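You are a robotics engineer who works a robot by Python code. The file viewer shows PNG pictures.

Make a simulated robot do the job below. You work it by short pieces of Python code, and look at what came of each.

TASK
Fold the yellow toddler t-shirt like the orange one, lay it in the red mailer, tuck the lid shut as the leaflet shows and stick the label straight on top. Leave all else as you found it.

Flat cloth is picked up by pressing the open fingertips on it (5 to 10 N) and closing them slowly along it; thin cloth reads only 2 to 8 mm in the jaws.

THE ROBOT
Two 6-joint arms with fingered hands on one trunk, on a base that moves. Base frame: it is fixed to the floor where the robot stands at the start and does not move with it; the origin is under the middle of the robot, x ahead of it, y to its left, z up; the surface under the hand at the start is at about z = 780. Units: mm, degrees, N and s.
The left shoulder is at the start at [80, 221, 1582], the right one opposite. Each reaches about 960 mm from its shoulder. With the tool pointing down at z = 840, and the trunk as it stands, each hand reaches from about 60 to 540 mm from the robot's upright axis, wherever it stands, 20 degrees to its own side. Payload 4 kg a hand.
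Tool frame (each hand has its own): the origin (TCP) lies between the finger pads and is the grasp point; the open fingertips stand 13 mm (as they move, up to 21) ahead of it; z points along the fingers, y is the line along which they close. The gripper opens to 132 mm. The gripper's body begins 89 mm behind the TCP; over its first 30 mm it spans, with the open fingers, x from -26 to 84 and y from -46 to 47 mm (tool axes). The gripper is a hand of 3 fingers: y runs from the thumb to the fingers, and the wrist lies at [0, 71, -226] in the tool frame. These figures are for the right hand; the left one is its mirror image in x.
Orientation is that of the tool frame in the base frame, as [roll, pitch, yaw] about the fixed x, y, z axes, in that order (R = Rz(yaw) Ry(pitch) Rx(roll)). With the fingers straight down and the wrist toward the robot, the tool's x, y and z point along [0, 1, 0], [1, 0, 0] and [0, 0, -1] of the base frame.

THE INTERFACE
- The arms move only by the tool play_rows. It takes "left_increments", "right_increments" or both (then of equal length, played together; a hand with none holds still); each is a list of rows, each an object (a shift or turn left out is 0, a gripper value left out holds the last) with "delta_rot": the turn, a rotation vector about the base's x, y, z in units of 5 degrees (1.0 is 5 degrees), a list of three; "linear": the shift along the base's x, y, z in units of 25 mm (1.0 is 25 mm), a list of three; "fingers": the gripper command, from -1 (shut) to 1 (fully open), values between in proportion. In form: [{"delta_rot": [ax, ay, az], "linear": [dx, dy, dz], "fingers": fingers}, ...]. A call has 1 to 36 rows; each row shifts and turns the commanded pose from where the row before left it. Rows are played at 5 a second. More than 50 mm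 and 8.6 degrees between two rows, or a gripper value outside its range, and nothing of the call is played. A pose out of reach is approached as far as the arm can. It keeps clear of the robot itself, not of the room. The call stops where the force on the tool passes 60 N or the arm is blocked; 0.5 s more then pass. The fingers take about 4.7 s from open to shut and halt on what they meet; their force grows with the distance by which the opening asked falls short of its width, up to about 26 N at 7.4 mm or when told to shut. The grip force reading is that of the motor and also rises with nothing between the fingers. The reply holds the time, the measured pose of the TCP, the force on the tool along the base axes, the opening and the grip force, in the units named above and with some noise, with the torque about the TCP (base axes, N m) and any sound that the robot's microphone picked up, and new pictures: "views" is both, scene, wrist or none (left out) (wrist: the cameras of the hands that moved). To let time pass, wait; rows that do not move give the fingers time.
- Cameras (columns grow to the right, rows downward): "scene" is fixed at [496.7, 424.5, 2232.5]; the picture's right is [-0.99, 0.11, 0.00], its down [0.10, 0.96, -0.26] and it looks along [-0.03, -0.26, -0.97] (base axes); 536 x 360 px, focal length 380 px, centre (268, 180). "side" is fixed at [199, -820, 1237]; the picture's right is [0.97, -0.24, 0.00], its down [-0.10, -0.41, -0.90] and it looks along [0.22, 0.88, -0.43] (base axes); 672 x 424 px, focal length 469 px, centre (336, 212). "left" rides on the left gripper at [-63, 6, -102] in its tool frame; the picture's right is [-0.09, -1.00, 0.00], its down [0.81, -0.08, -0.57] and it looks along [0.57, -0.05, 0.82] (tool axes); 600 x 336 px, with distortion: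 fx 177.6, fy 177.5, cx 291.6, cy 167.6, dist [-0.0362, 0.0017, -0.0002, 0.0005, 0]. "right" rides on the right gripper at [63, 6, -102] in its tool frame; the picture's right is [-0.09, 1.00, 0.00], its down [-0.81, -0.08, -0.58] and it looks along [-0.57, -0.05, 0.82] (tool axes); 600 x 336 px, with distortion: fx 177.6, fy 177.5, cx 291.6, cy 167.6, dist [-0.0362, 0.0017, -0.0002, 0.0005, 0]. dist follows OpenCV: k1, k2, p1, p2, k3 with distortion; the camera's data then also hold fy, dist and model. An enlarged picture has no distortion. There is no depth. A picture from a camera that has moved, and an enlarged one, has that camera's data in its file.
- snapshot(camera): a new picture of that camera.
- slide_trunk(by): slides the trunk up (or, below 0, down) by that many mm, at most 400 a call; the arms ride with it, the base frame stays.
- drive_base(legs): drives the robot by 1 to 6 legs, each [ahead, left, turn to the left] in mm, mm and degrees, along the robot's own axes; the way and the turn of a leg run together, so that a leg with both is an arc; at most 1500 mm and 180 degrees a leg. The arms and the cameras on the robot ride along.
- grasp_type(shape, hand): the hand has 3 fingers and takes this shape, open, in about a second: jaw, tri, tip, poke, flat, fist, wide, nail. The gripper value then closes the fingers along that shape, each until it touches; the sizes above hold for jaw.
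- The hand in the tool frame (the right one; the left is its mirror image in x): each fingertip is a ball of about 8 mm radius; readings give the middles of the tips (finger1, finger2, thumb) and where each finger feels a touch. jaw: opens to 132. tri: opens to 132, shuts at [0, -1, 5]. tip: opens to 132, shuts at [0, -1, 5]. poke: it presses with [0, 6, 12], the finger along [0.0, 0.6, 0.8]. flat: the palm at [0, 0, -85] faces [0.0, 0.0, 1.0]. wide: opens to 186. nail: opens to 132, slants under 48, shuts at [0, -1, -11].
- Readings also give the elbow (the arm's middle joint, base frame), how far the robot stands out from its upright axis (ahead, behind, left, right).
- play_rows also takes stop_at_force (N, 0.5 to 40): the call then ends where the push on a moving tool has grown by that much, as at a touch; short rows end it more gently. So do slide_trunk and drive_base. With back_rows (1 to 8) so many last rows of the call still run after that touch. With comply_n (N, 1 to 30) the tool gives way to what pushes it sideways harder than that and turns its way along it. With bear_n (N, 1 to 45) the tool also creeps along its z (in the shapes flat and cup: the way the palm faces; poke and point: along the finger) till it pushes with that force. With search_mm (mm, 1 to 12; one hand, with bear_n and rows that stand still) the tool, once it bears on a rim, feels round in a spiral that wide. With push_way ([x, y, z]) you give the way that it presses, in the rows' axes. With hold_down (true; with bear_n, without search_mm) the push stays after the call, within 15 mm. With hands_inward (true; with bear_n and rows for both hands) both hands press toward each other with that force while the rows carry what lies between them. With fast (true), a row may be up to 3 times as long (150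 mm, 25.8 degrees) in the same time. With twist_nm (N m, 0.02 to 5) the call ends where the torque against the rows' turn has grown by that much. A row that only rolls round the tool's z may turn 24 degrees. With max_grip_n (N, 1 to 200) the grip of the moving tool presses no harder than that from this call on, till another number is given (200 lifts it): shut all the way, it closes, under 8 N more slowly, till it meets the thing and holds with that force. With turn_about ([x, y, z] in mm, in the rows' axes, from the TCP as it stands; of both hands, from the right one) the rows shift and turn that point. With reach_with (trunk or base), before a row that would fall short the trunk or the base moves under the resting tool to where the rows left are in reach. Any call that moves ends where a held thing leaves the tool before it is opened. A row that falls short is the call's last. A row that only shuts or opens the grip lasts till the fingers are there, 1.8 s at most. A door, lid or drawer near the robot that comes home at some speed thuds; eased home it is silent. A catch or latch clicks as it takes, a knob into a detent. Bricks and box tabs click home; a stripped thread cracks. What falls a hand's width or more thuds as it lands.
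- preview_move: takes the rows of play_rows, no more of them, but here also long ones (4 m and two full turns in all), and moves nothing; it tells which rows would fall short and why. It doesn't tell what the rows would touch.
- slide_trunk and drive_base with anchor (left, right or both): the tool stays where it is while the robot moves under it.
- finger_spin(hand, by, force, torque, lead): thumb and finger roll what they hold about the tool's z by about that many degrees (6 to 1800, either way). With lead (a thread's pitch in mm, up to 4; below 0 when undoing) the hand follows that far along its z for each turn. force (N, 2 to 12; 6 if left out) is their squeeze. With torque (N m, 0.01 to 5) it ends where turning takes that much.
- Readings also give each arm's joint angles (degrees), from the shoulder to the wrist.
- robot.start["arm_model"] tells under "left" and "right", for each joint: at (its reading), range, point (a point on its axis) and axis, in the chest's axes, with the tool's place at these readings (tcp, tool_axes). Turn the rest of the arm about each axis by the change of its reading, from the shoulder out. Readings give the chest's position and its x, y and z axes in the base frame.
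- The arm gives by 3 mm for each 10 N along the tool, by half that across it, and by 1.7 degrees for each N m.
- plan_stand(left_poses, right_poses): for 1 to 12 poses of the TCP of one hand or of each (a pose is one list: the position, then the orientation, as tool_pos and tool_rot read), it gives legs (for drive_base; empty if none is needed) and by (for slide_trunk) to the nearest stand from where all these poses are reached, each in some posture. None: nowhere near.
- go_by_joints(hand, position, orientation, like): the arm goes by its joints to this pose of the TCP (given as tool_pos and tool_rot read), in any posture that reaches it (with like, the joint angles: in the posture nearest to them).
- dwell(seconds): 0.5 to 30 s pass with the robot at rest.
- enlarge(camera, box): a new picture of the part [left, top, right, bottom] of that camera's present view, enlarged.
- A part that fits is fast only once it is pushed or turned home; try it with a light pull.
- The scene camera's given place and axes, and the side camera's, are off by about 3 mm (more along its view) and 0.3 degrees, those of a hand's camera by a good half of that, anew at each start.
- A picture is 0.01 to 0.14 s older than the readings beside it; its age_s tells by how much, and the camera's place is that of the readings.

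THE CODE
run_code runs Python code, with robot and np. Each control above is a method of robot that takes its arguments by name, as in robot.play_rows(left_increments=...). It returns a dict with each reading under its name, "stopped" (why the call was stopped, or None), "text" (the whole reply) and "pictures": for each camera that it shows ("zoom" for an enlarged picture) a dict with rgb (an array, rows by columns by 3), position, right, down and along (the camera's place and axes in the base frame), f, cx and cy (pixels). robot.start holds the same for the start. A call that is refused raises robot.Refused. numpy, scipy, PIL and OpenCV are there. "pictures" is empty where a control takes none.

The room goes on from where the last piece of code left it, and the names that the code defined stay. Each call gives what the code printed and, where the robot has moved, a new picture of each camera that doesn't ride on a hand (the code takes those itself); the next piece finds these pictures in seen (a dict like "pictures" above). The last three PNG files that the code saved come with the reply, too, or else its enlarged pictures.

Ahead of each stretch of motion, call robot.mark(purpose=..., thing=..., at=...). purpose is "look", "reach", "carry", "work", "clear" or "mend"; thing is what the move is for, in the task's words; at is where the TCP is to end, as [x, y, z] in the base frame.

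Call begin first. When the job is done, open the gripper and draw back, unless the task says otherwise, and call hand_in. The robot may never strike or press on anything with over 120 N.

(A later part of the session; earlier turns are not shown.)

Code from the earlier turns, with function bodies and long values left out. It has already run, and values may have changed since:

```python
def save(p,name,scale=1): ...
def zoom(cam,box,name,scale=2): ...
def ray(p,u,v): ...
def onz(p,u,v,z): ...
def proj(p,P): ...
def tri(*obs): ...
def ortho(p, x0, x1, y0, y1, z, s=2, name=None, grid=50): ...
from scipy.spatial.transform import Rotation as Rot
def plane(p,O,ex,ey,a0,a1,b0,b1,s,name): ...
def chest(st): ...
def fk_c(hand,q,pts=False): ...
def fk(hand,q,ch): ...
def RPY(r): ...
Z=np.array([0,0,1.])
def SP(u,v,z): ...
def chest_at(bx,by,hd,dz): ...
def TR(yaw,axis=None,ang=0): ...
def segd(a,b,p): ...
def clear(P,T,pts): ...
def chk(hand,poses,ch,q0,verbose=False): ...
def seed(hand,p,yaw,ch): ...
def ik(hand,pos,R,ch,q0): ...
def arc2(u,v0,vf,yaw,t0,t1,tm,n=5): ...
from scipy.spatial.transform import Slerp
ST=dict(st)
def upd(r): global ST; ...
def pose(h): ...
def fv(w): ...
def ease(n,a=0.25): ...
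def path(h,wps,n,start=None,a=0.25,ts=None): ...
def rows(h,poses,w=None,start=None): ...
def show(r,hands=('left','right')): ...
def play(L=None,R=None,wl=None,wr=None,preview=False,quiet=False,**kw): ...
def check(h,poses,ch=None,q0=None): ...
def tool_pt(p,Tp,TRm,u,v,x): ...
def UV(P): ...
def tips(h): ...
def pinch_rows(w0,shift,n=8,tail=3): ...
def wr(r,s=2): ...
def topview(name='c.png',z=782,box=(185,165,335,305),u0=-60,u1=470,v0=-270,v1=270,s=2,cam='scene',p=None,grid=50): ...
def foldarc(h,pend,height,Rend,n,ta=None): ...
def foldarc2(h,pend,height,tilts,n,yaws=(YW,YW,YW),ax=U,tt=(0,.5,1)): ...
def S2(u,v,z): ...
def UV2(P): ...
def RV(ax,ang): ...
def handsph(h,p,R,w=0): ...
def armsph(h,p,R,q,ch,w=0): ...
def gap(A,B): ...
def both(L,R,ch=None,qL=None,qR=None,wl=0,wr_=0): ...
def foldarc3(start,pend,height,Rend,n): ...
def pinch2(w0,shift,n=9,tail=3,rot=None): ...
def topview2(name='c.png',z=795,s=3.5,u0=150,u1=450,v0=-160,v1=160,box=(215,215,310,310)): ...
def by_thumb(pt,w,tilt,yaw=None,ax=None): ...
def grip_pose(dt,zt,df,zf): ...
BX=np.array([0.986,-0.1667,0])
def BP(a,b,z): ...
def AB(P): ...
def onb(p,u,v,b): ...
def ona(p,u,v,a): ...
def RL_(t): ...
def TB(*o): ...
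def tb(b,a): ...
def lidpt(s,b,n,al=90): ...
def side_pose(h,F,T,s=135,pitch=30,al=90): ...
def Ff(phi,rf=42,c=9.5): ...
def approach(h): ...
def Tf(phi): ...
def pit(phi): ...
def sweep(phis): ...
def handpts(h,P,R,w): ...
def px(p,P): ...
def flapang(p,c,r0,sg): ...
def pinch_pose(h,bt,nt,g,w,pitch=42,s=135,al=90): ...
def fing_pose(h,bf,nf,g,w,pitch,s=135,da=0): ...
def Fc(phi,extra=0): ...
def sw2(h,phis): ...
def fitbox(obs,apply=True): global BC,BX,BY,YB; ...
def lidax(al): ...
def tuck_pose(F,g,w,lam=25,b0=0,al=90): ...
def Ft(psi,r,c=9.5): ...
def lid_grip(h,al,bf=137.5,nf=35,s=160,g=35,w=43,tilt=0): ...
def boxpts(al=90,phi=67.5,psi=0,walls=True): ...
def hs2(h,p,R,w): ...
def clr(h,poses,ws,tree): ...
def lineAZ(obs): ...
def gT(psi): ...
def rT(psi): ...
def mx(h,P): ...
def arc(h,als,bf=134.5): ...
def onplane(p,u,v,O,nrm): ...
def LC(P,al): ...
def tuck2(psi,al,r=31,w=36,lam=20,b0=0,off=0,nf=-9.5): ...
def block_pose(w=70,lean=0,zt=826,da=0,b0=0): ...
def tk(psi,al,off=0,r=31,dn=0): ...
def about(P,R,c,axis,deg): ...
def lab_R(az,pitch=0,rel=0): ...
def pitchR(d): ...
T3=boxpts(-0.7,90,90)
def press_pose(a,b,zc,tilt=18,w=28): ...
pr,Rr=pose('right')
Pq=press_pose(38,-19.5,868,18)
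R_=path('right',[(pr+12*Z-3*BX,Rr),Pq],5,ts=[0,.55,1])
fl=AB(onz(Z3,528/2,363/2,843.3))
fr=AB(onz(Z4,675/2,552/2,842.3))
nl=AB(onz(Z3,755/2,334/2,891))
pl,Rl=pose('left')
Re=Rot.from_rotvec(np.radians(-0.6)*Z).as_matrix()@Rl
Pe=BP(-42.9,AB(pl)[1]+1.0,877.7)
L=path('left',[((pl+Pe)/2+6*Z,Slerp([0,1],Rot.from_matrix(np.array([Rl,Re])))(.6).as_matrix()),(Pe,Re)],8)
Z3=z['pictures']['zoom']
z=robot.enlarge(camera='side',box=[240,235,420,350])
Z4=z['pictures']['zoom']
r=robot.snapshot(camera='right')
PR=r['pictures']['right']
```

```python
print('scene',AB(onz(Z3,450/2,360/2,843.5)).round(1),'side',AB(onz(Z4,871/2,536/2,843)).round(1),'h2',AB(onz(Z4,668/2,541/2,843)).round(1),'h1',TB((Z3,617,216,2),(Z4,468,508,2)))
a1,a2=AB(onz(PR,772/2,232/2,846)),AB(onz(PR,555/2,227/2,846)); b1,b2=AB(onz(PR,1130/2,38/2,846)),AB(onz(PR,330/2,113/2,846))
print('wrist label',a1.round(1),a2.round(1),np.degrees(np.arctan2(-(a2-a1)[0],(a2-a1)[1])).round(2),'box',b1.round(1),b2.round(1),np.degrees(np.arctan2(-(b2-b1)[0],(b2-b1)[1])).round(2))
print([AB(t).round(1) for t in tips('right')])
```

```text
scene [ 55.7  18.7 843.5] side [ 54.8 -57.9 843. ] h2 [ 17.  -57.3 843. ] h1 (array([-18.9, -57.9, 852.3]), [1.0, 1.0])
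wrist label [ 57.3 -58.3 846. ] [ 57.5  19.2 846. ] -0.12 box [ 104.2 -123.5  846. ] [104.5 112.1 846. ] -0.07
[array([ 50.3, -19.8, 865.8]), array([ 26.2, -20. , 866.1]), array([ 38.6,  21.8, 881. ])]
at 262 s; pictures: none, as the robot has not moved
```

```python
pl,Rl=pose('left'); pr,Rr=pose('right')
L=[(pl+BX*d,Rl) for d in (1,2,2,2)]
R_=[(pr-Z*d-BX*0.5,Rr) for d in (2.5,6,9,10.5)]
robot.mark(purpose='work',thing='label',at=[float(x) for x in pr-13*Z])
r=play(L,R_)
pr,Rr=pose('right')
r=upd(robot.play_rows(right_increments=[{'linear':[0,0,0]}]*8,bear_n=15,push_way=[0,0,-1],hold_down=True)); show(r)
print([AB(t).round(1) for t in tips('right')])
z=robot.enlarge(camera='side',box=[240,235,420,350]); Z4=z['pictures']['zoom']; save(Z4,'c.png',2)
```

```text
t 263.0 stopped: None
left [265.7, -259.3, 878.2] [119.6, -5.2, 87.3] F [1.1, -2.4, 3.7] w 7.0 g 7.9
right [347.2, -256.6, 866.3] [-162.0, 0.1, -10.6] F [0.2, -0.1, 0.9] w 28.2 g 0.1
  > left_touch: [[-11.3, -0.2, 2.2], [12.2, 2.6, 2.0], [0.0, 0.6, 2.5]]
  > left joints allow a turn about the tool's z of: [40.0, -90.0]
  > right joints allow a turn about the tool's z of: [50.0, -50.0]
t 265.2 stopped: None
left [265.0, -259.5, 878.2] [119.5, -5.2, 87.3] F [1.3, -2.8, 3.8] w 6.5 g 8.1
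right [347.4, -256.9, 864.4] [-162.2, -0.3, -10.6] F [-2.1, -0.8, 15.7] w 27.9 g 0.0
  > left_mean force: [1.23, -2.03, 3.75]
  > left_touch: [[-11.8, 1.2, 2.4], [12.1, 0.6, 3.1], [0.1, 0.8, 2.6]]
  > right_mean force: [-1.77, -2.71, 12.88]
  > right_still pressing with: 15
  > right_touch: [[14.9, 19.3, 14.0], [-7.3, 20.0, 14.0], -]
  > right joints allow a turn about the tool's z of: [50.0, -60.0]
[array([ 50.6, -18.1, 853.4]), array([ 26.5, -18.9, 854.1]), array([ 38.3,  22.1, 868. ])]
at 265 s; pictures: scene, side, c.png
```

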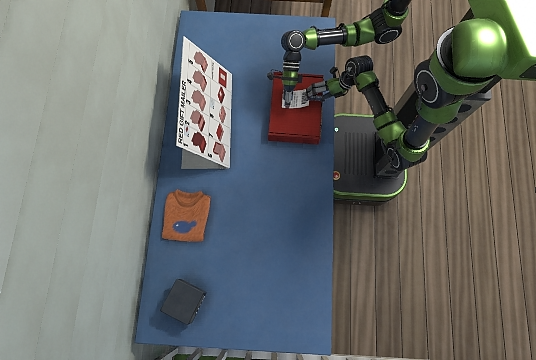

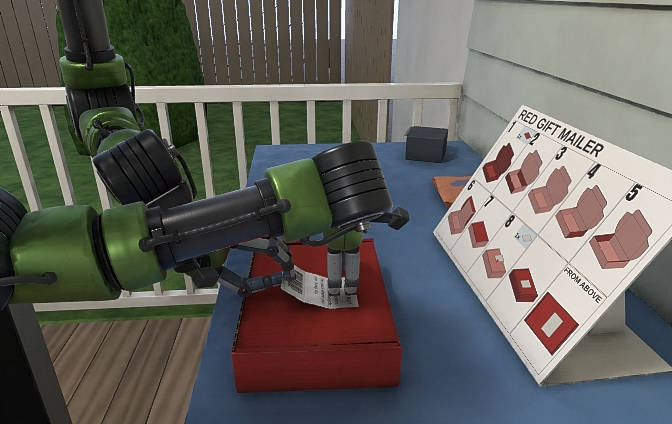

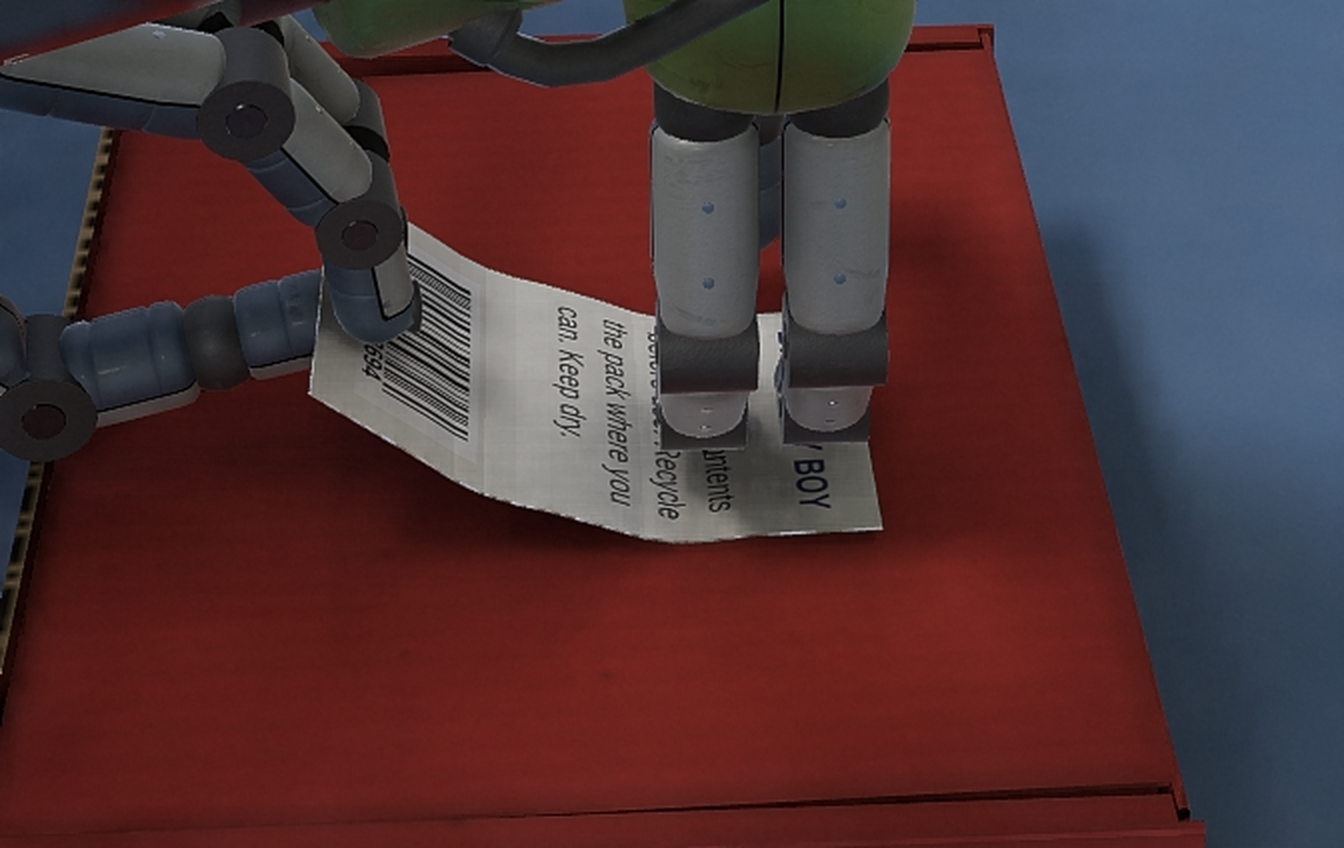

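```python
pl,Rl=pose('left')
robot.mark(purpose='clear',thing='label',at=[float(x) for x in pl-30*BX])
clr('left',[(pl,Rl)],24,T3)
r=upd(robot.play_rows(left_increments=[{'fingers':fv(24)},{'fingers':fv(24)},{'fingers':fv(24)}],views='wrist')); show(r); print(ST['left_fingertips'])
z=robot.enlarge(camera='left',box=[230,70,400,230]); save(z['pictures']['zoom'],'a.png',2)
z=robot.enlarge(camera='side',box=[240,235,420,350]); Z4=z['pictures']['zoom']; save(Z4,'c.png',2)
```

```text
left 4th1
t 268.1 stopped: None
left [265.5, -259.5, 878.3] [119.6, -5.1, 87.3] F [0.2, -2.6, 4.3] w 23.0 g 0.0
right [347.7, -255.8, 865.4] [-162.1, -0.4, -10.5] F [-1.0, 1.8, 15.5] w 28.1 g 0.1
  > left_mean force: [0.45, -2.89, 3.94]
  > left_touch: [-, -, [0.5, -12.3, 4.7]]
  > right_mean force: [-1.39, 0.89, 15.54]
  > right_still pressing with: 15
  > right_touch: [[14.8, 21.9, 14.1], [-7.5, 20.6, 15.6], -]
  > left joints allow a turn about the tool's z of: [40.0, -90.0]
[[-12.6, 20.2, 5.1], [11.5, 18.8, 5.2], [-0.1, -20.1, 4.0]]
at 268 s; pictures: scene, side, a.png, c.png
```

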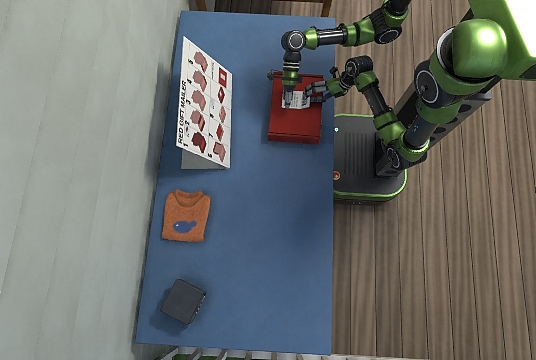

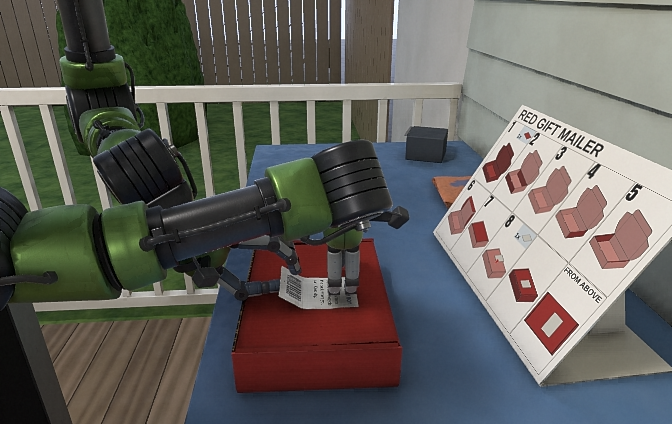

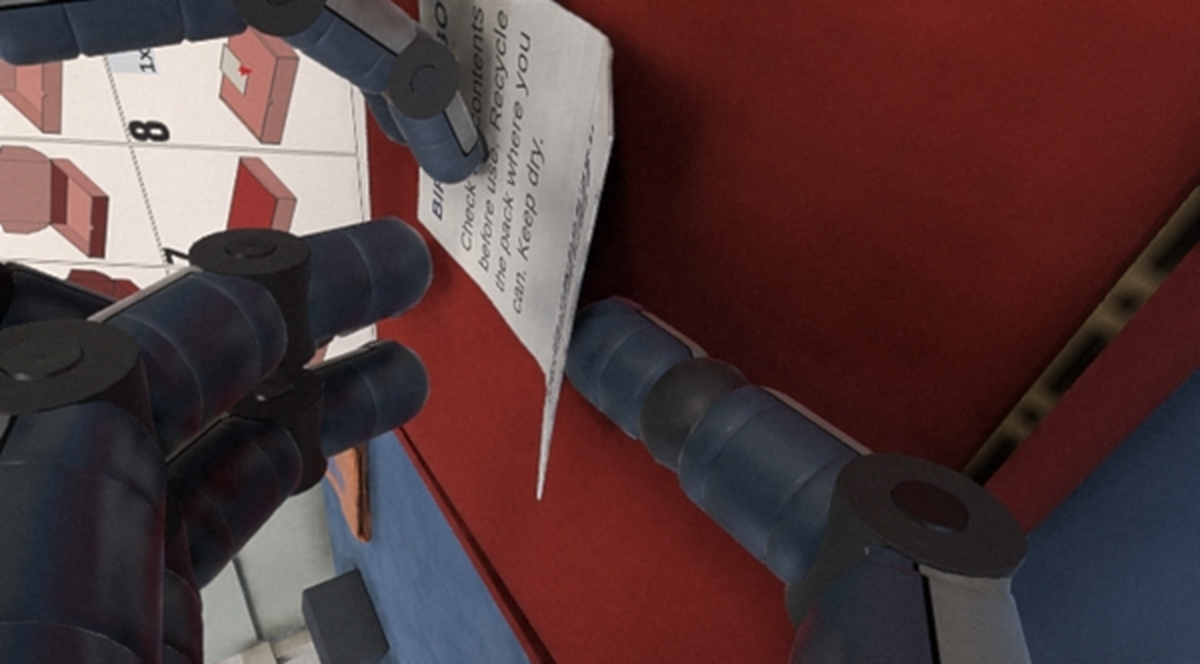

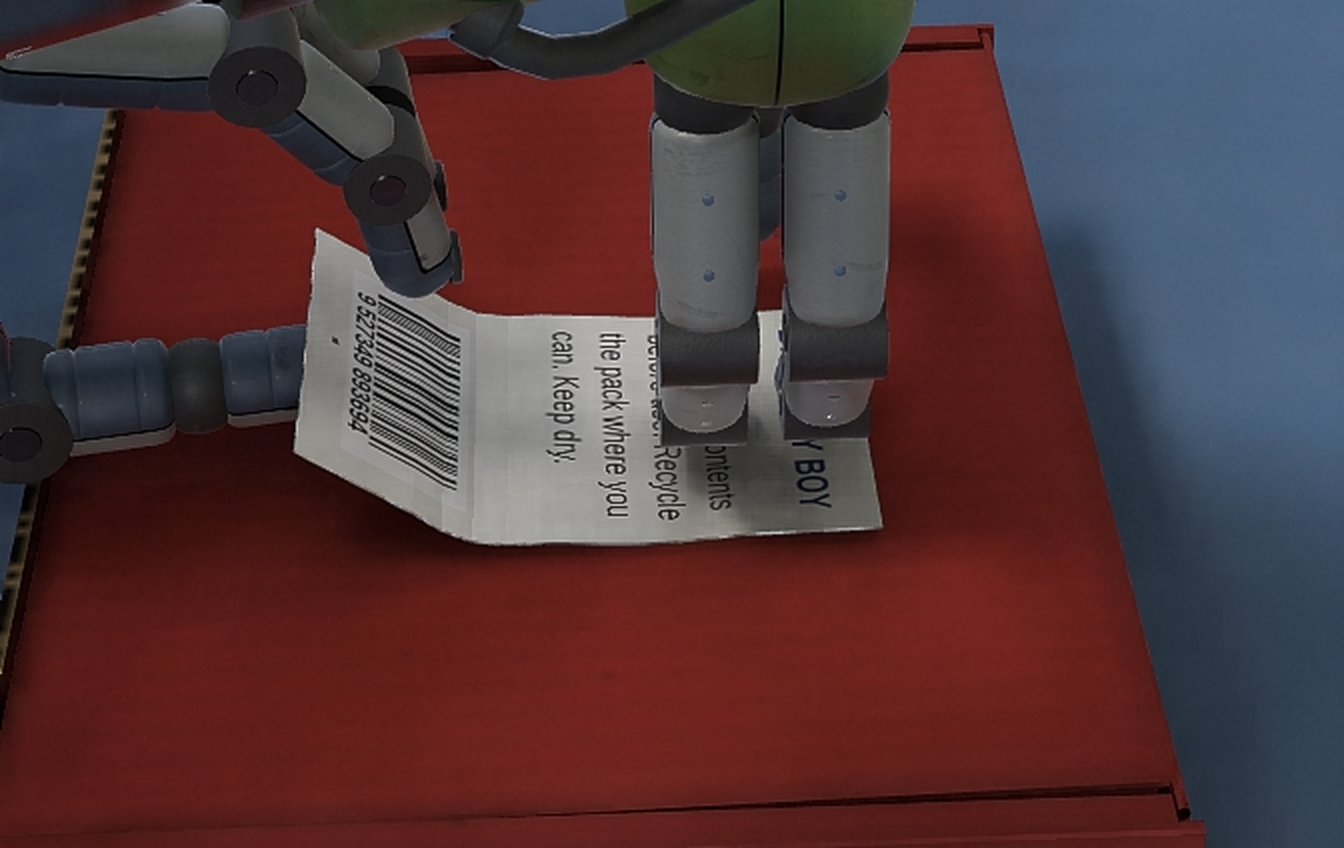

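```python
pl,Rl=pose('left')
L=[(pl-BX*d+Z*0.5,Rl) for d in (1.5,3.5,6,9,12,15,18,21)]
r=play(L,None,stop_at_force=3.5,views='wrist'); print(ST['left_fingertips'])
z=robot.enlarge(camera='scene',box=[255,65,330,150]); Z3=z['pictures']['zoom']; save(Z3,'b.png',2)
z=robot.enlarge(camera='side',box=[240,235,420,350]); Z4=z['pictures']['zoom']; save(Z4,'c.png',2)
```

```text
t 269.4 stopped: stopped in row 4 (left hand): the force on the tool changed by as much as was asked; the commanded pose now lies on the row's line, as far along as the tool got
left [263.8, -259.2, 877.8] [119.5, -5.2, 87.4] F [2.2, -2.7, 3.3] w 24.1 g 0.1
right [347.8, -255.6, 865.4] [-162.1, -0.4, -10.5] F [-1.6, 2.0, 15.4] w 28.9 g 0.1
  > left_touch: [-, -, [-0.1, -12.2, 4.2]]
  > right_still pressing with: 15
  > right_touch: [[14.9, 20.8, 14.4], [-7.4, 21.8, 14.3], -]
  > left joints allow a turn about the tool's z of: [40.0, -90.0]
  > stopped in row 4 (left hand): the force on the tool changed by as much as was asked; the commanded pose now lies on the row's line, as far along as the tool got
[[-12.6, 20.2, 5.1], [11.5, 18.8, 5.2], [-0.2, -21.9, 4.0]]
at 269 s; pictures: scene, side, b.png, c.png
```

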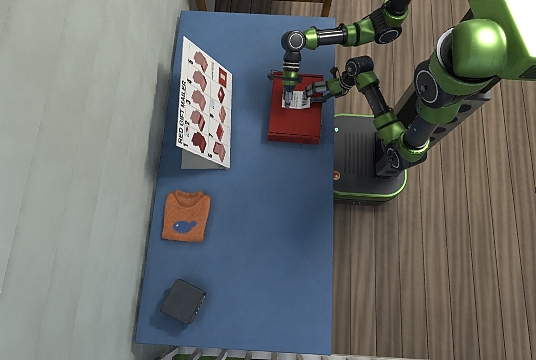

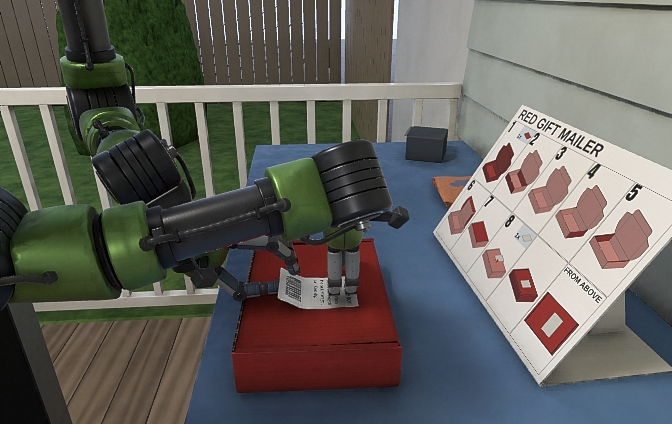

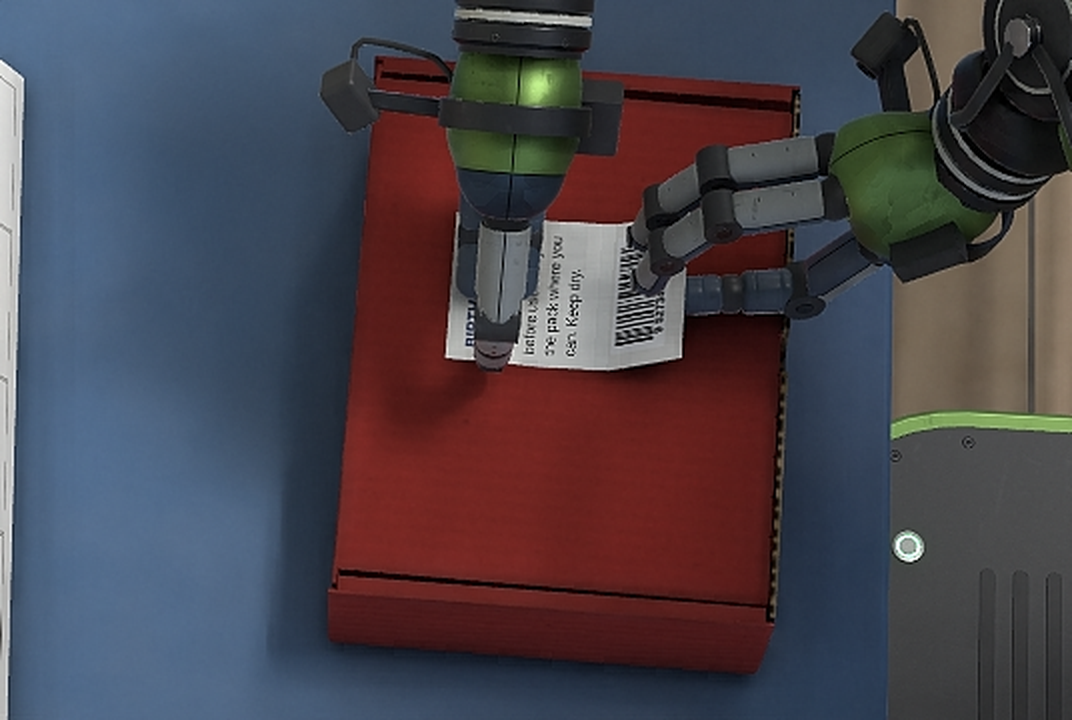

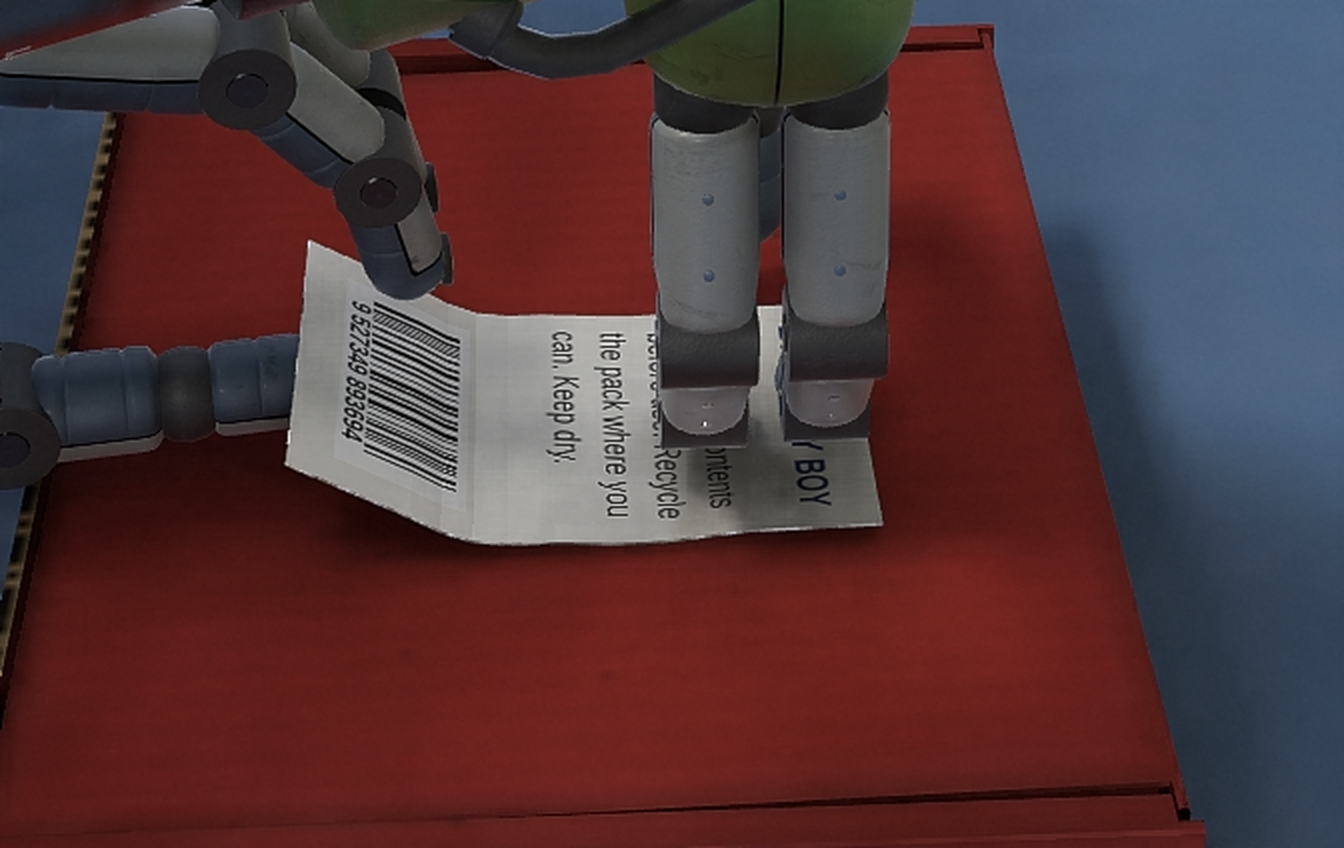

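```python
robot.mark(purpose='work',thing='label',at=[float(x) for x in pose('right')[0]])
r=upd(robot.play_rows(right_increments=[{'linear':[0,0,0]}]*5,bear_n=22,push_way=[0,0,-1],hold_down=True)); show(r)
pl,Rl=pose('left')
L=[(pl-BX*d+Z*0.5,Rl) for d in (1.5,3,4.5,6,8,10,12,14,17,20)]
robot.mark(purpose='clear',thing='label',at=[float(x) for x in L[-1][0]])
r=play(L,None,stop_at_force=9,views='wrist'); print(ST['left_fingertips']); print(r['text'][:300])
z=robot.enlarge(camera='scene',box=[255,65,330,150]); Z3=z['pictures']['zoom']; save(Z3,'b.png',2)
z=robot.enlarge(camera='side',box=[240,235,420,350]); Z4=z['pictures']['zoom']; save(Z4,'c.png',2)
```

```text
t 270.8 stopped: None
left [263.0, -259.4, 878.0] [119.5, -5.2, 87.3] F [1.7, -2.6, 3.7] w 23.0 g 0.2
right [347.7, -256.4, 864.6] [-162.2, -0.4, -10.5] F [-2.6, 0.1, 21.6] w 28.9 g 0.1
  > left_mean force: [1.9, -2.53, 3.47]
  > right_mean force: [-2.33, 0.77, 20.11]
  > right_still pressing with: 22
  > right_touch: [[14.9, 20.4, 14.5], [-8.3, 20.5, 14.3], -]
  > right joints allow a turn about the tool's z of: [50.0, -60.0]
t 273.6 stopped: None
left [243.1, -255.7, 878.9] [119.5, -5.2, 87.3] F [1.7, -2.7, 4.1] w 23.0 g 0.2
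right [347.9, -256.2, 865.5] [-162.3, -0.4, -10.4] F [-2.6, 0.1, 22.4] w 28.1 g 0.1
  > right_still pressing with: 22
  > right_touch: [[15.1, 21.0, 14.0], [-7.5, 20.9, 15.0], -]
  > left joints allow a turn about the tool's z of: [30.0, -90.0]
[[-12.6, 20.2, 5.1], [11.5, 18.8, 5.2], [-0.6, -21.0, 4.4]]
time_s: 273.6
left_tool_pos: [243.1, -255.7, 878.9]
left_tool_rot: [119.5, -5.2, 87.3]
left_wrist_force: [1.7, -2.7, 4.1]
left_ft_torque: [0.25, 0.74, 0.31]
left_grip_width: 23.0
left_grasp_force: 0.2
left_shape: jaw
left_fingertips: [[-12.6, 20.2, 5.1], [11.5, 18.8, 5.2], [-0.6, -21.0, 4.4]]
left_j
at 274 s; pictures: scene, side, b.png, c.png
```

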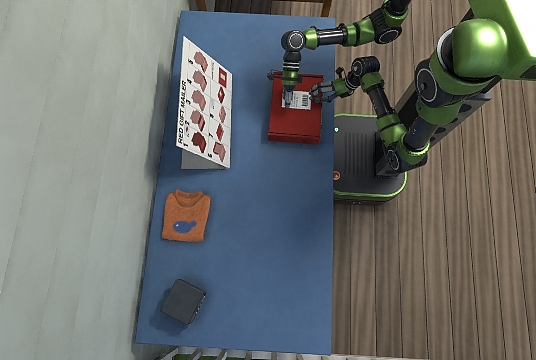

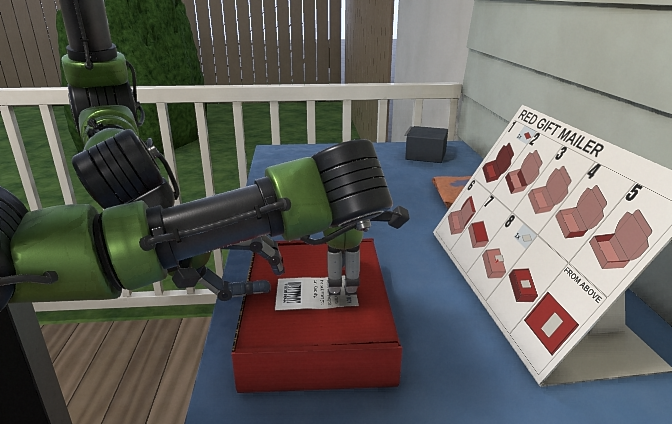

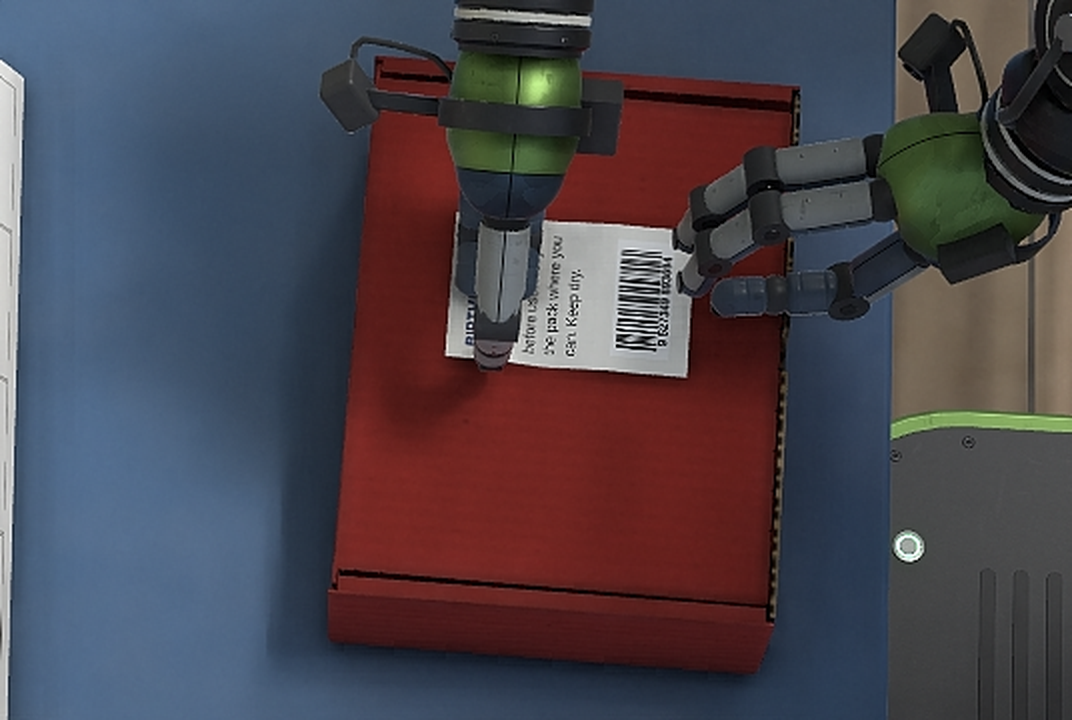

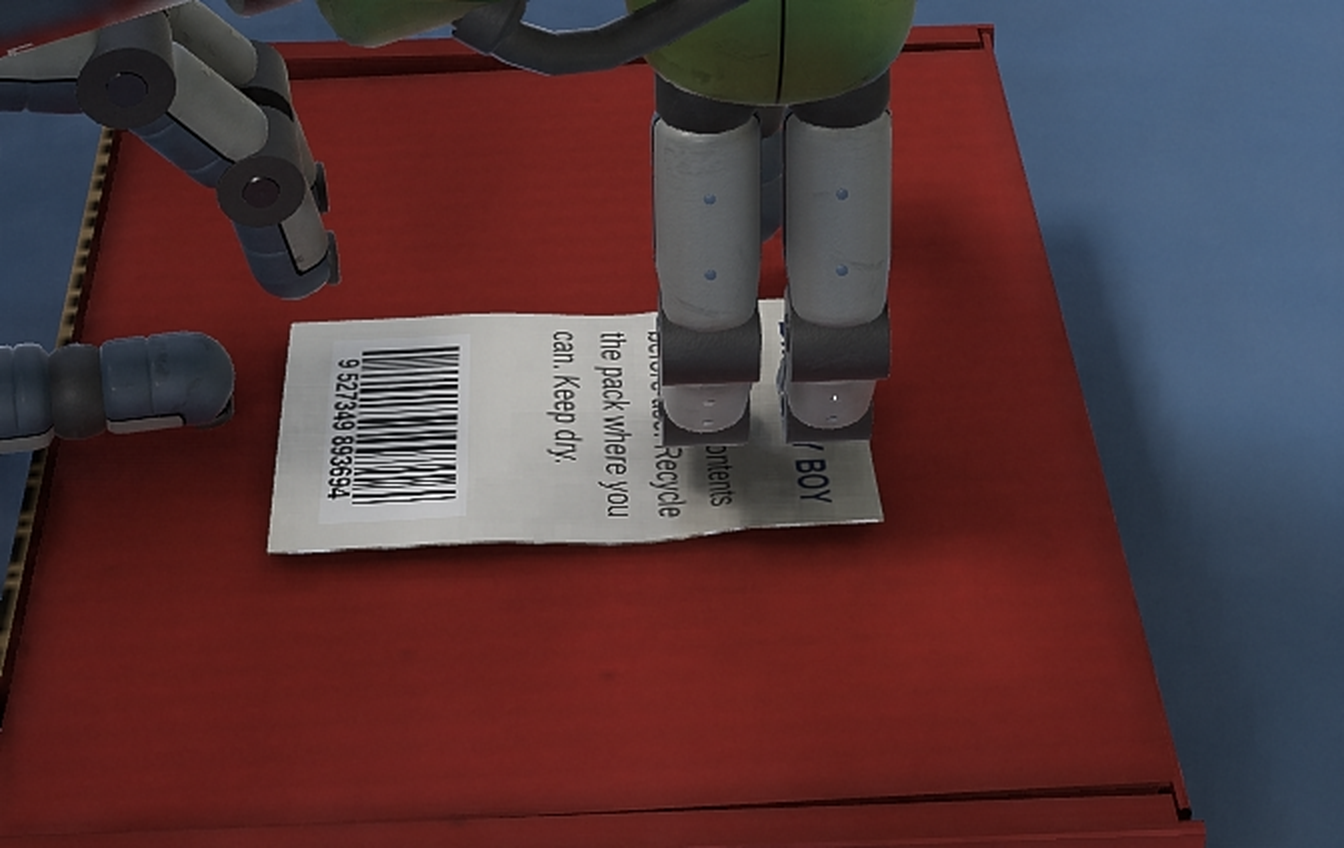

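```python
z=robot.enlarge(camera='left',box=[255,50,355,150]); save(z['pictures']['zoom'],'a.png',2)
z=robot.enlarge(camera='right',box=[265,105,405,225]); save(z['pictures']['zoom'],'b.png',2)
z=robot.enlarge(camera='side',box=[315,275,370,315]); save(z['pictures']['zoom'],'c.png',2)
print([AB(t).round(1) for t in tips('right')],ST['right_fingertips'])
```

```text
[array([ 50.5, -19.2, 854.7]), array([ 26.8, -19.1, 853.4]), array([ 38.5,  22.8, 869.1])] [[11.6, 21.8, 4.5], [-12.1, 21.9, 5.6], [0.0, -22.7, 3.5]]
at 274 s; pictures: a.png, b.png, c.png
```

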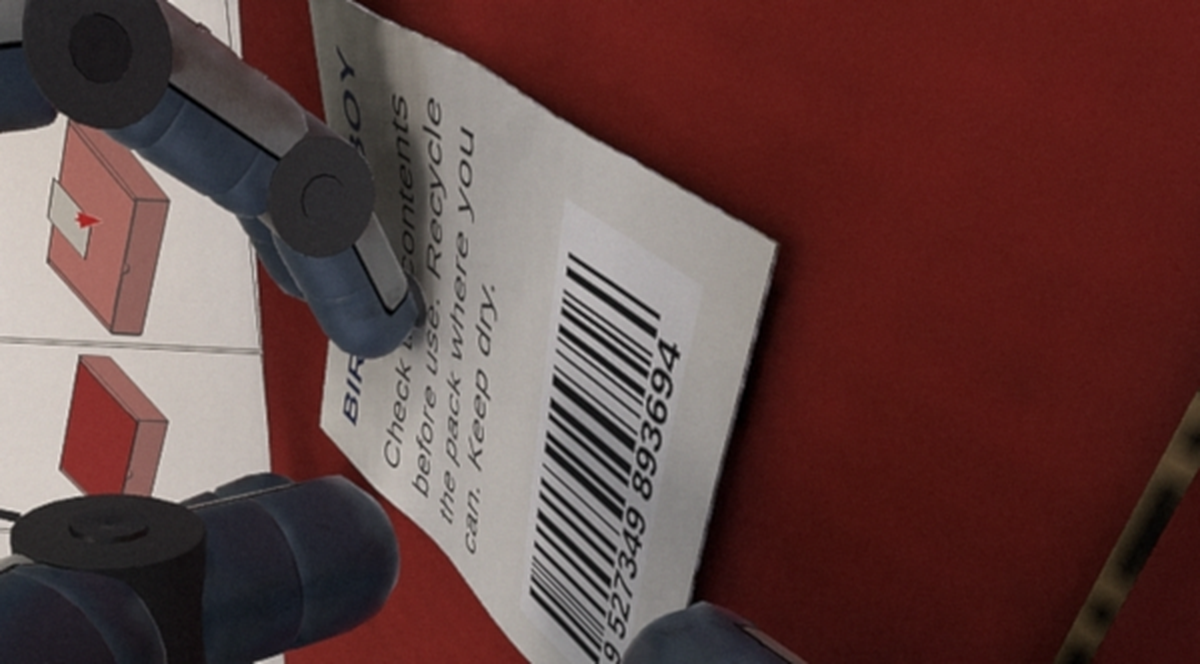

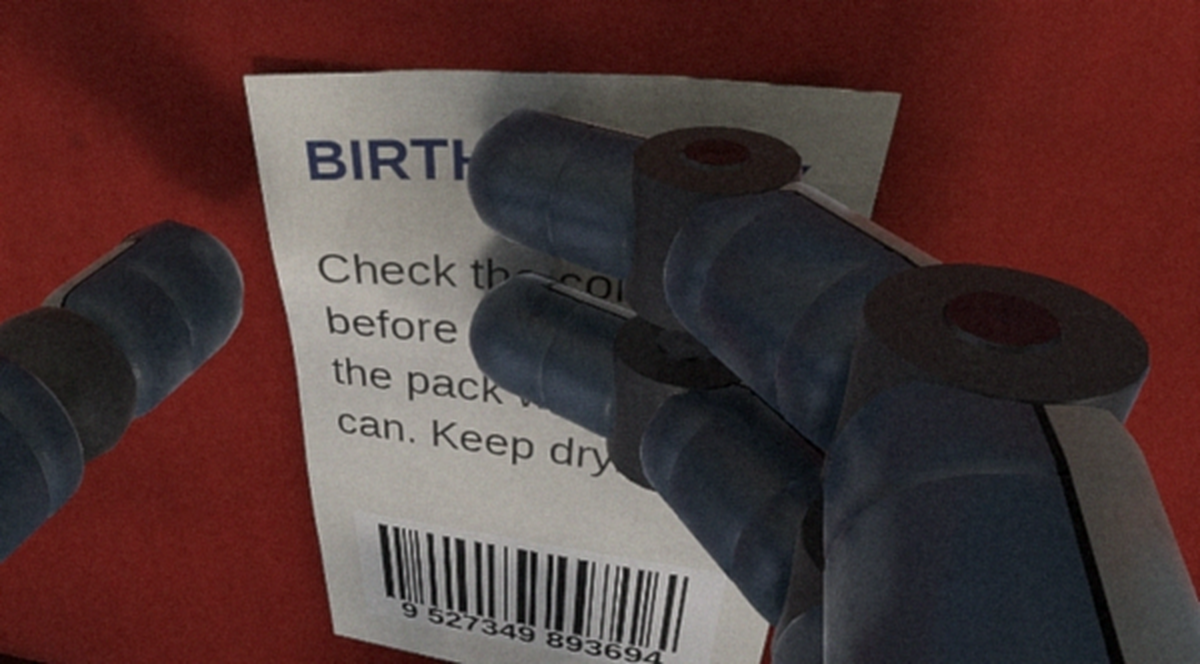

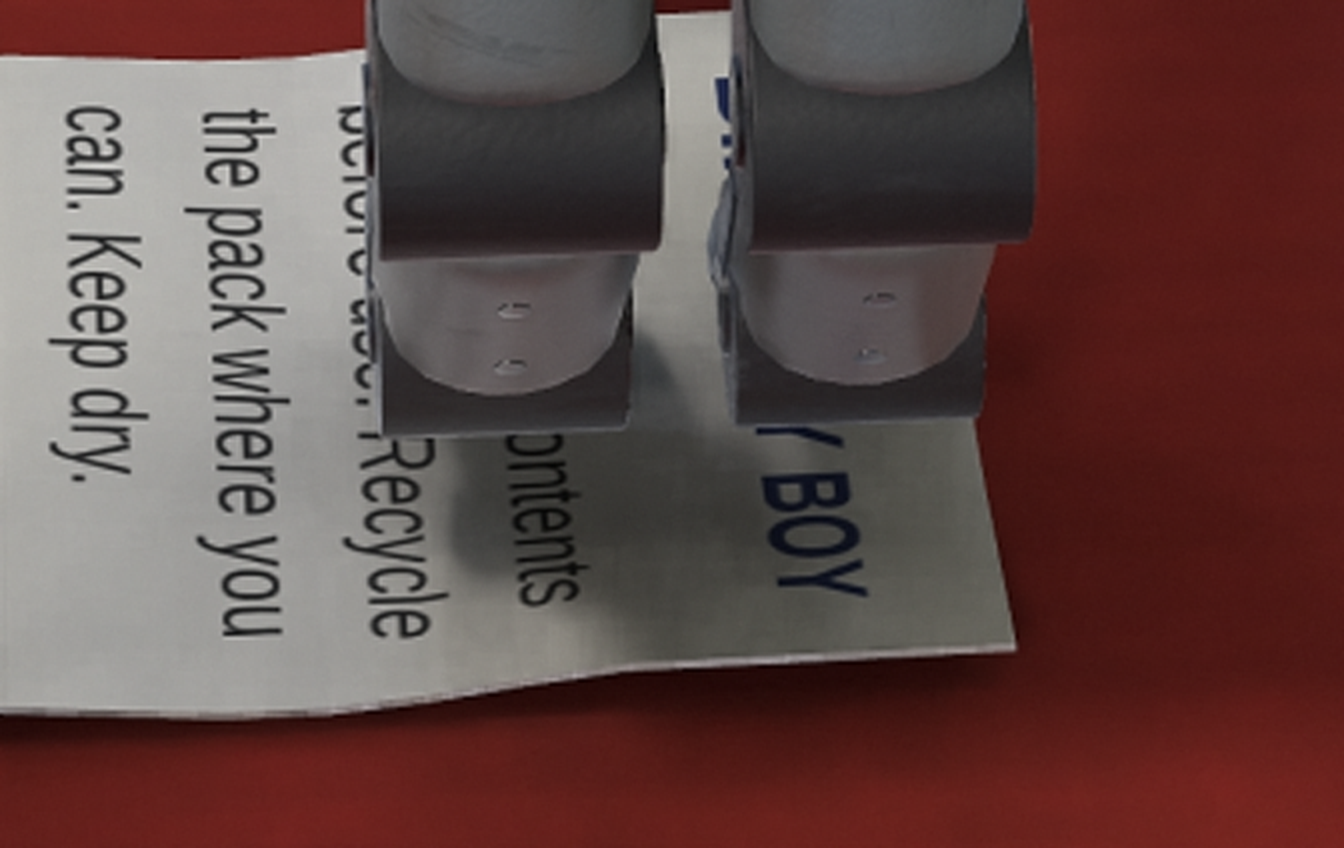

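```python
import inspect
z=robot.enlarge(camera='scene',box=[255,65,330,150]); save(z['pictures']['zoom'],'a.png',1)
z=robot.enlarge(camera='side',box=[240,235,420,350]); save(z['pictures']['zoom'],'b.png',1)
z=robot.snapshot(camera='right'); save(z['pictures']['right'],'c.png',2)
print(z['text'])
```

```text
taken
at 274 s; pictures: a.png, b.png, c.png
```

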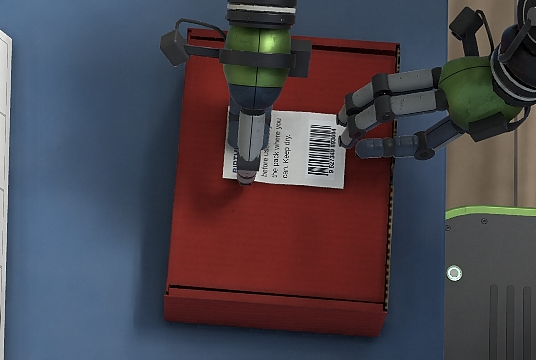

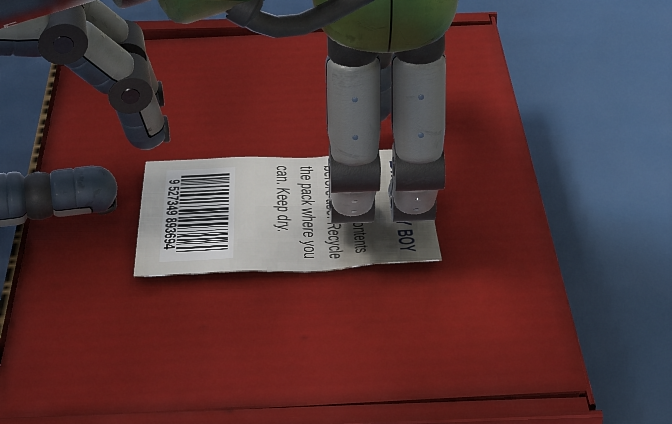

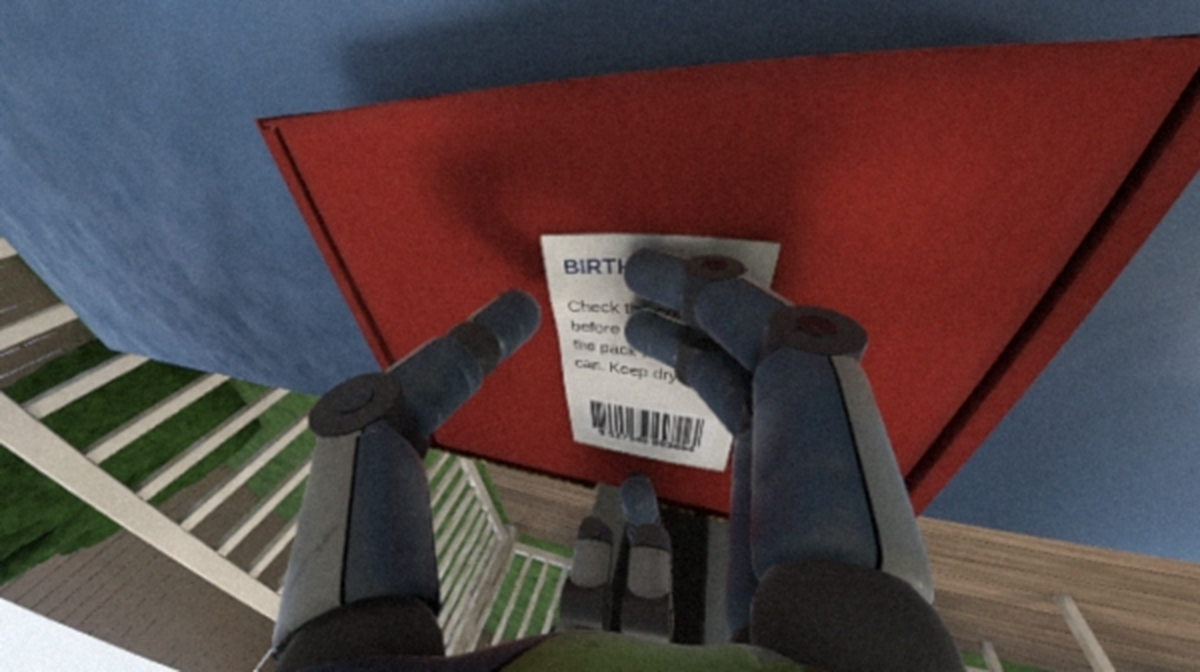

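```python
z=robot.enlarge(camera='side',box=[270,268,370,320]); save(z['pictures']['zoom'],'a.png',1.6); ZS0=z['pictures']['zoom']
z=robot.snapshot(camera='left'); save(z['pictures']['left'],'b.png',2); PL0=z['pictures']['left']
z=robot.enlarge(camera='right',box=[250,100,420,250]); save(z['pictures']['zoom'],'c.png',1.6)
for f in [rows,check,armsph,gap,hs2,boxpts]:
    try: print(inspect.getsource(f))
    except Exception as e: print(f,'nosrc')
print(ST['left_joint_angles'] if 'left_joint_angles' in ST else [k for k in ST])
```

```text
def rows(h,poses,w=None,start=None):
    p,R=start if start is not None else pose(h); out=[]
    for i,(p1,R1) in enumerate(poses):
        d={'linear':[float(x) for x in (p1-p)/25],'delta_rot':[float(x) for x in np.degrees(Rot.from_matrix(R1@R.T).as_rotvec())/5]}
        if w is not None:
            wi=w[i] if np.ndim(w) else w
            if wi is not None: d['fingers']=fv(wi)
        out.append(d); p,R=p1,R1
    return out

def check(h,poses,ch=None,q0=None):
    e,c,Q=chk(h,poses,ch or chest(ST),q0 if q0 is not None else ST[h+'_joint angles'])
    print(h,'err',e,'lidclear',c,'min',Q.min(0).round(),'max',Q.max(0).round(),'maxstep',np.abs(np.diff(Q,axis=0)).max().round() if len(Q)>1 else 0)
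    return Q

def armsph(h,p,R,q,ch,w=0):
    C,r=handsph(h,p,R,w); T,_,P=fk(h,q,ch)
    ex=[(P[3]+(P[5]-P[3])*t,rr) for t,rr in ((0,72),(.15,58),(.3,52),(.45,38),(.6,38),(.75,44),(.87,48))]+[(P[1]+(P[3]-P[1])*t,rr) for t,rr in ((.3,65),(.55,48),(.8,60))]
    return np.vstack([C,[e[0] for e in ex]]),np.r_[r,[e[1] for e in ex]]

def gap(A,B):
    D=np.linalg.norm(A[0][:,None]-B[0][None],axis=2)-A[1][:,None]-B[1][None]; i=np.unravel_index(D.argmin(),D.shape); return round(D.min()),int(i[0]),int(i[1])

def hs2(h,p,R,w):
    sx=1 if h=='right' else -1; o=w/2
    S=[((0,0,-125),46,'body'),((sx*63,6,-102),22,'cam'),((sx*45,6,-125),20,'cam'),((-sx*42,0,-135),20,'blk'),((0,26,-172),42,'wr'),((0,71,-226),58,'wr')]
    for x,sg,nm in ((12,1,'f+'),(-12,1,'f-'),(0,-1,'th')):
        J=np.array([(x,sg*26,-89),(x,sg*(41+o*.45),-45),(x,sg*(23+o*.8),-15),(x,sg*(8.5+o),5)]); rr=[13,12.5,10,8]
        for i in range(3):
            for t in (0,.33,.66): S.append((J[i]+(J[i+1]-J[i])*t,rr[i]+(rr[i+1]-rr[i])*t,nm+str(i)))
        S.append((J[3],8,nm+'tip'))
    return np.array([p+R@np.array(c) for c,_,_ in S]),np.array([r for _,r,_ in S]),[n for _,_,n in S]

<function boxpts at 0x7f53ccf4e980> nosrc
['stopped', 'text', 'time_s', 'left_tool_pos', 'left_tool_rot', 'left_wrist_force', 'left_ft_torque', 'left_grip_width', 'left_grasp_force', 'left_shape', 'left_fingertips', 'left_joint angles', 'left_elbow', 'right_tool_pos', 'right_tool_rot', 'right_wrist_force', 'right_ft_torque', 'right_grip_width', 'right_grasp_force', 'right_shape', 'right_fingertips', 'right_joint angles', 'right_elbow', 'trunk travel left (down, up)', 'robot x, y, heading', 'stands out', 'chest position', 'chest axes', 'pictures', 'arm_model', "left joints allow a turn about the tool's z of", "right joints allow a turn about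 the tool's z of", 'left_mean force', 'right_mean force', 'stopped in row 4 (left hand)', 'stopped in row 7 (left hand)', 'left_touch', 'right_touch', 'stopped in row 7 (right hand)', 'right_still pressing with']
at 274 s; pictures: a.png, b.png, c.png
```

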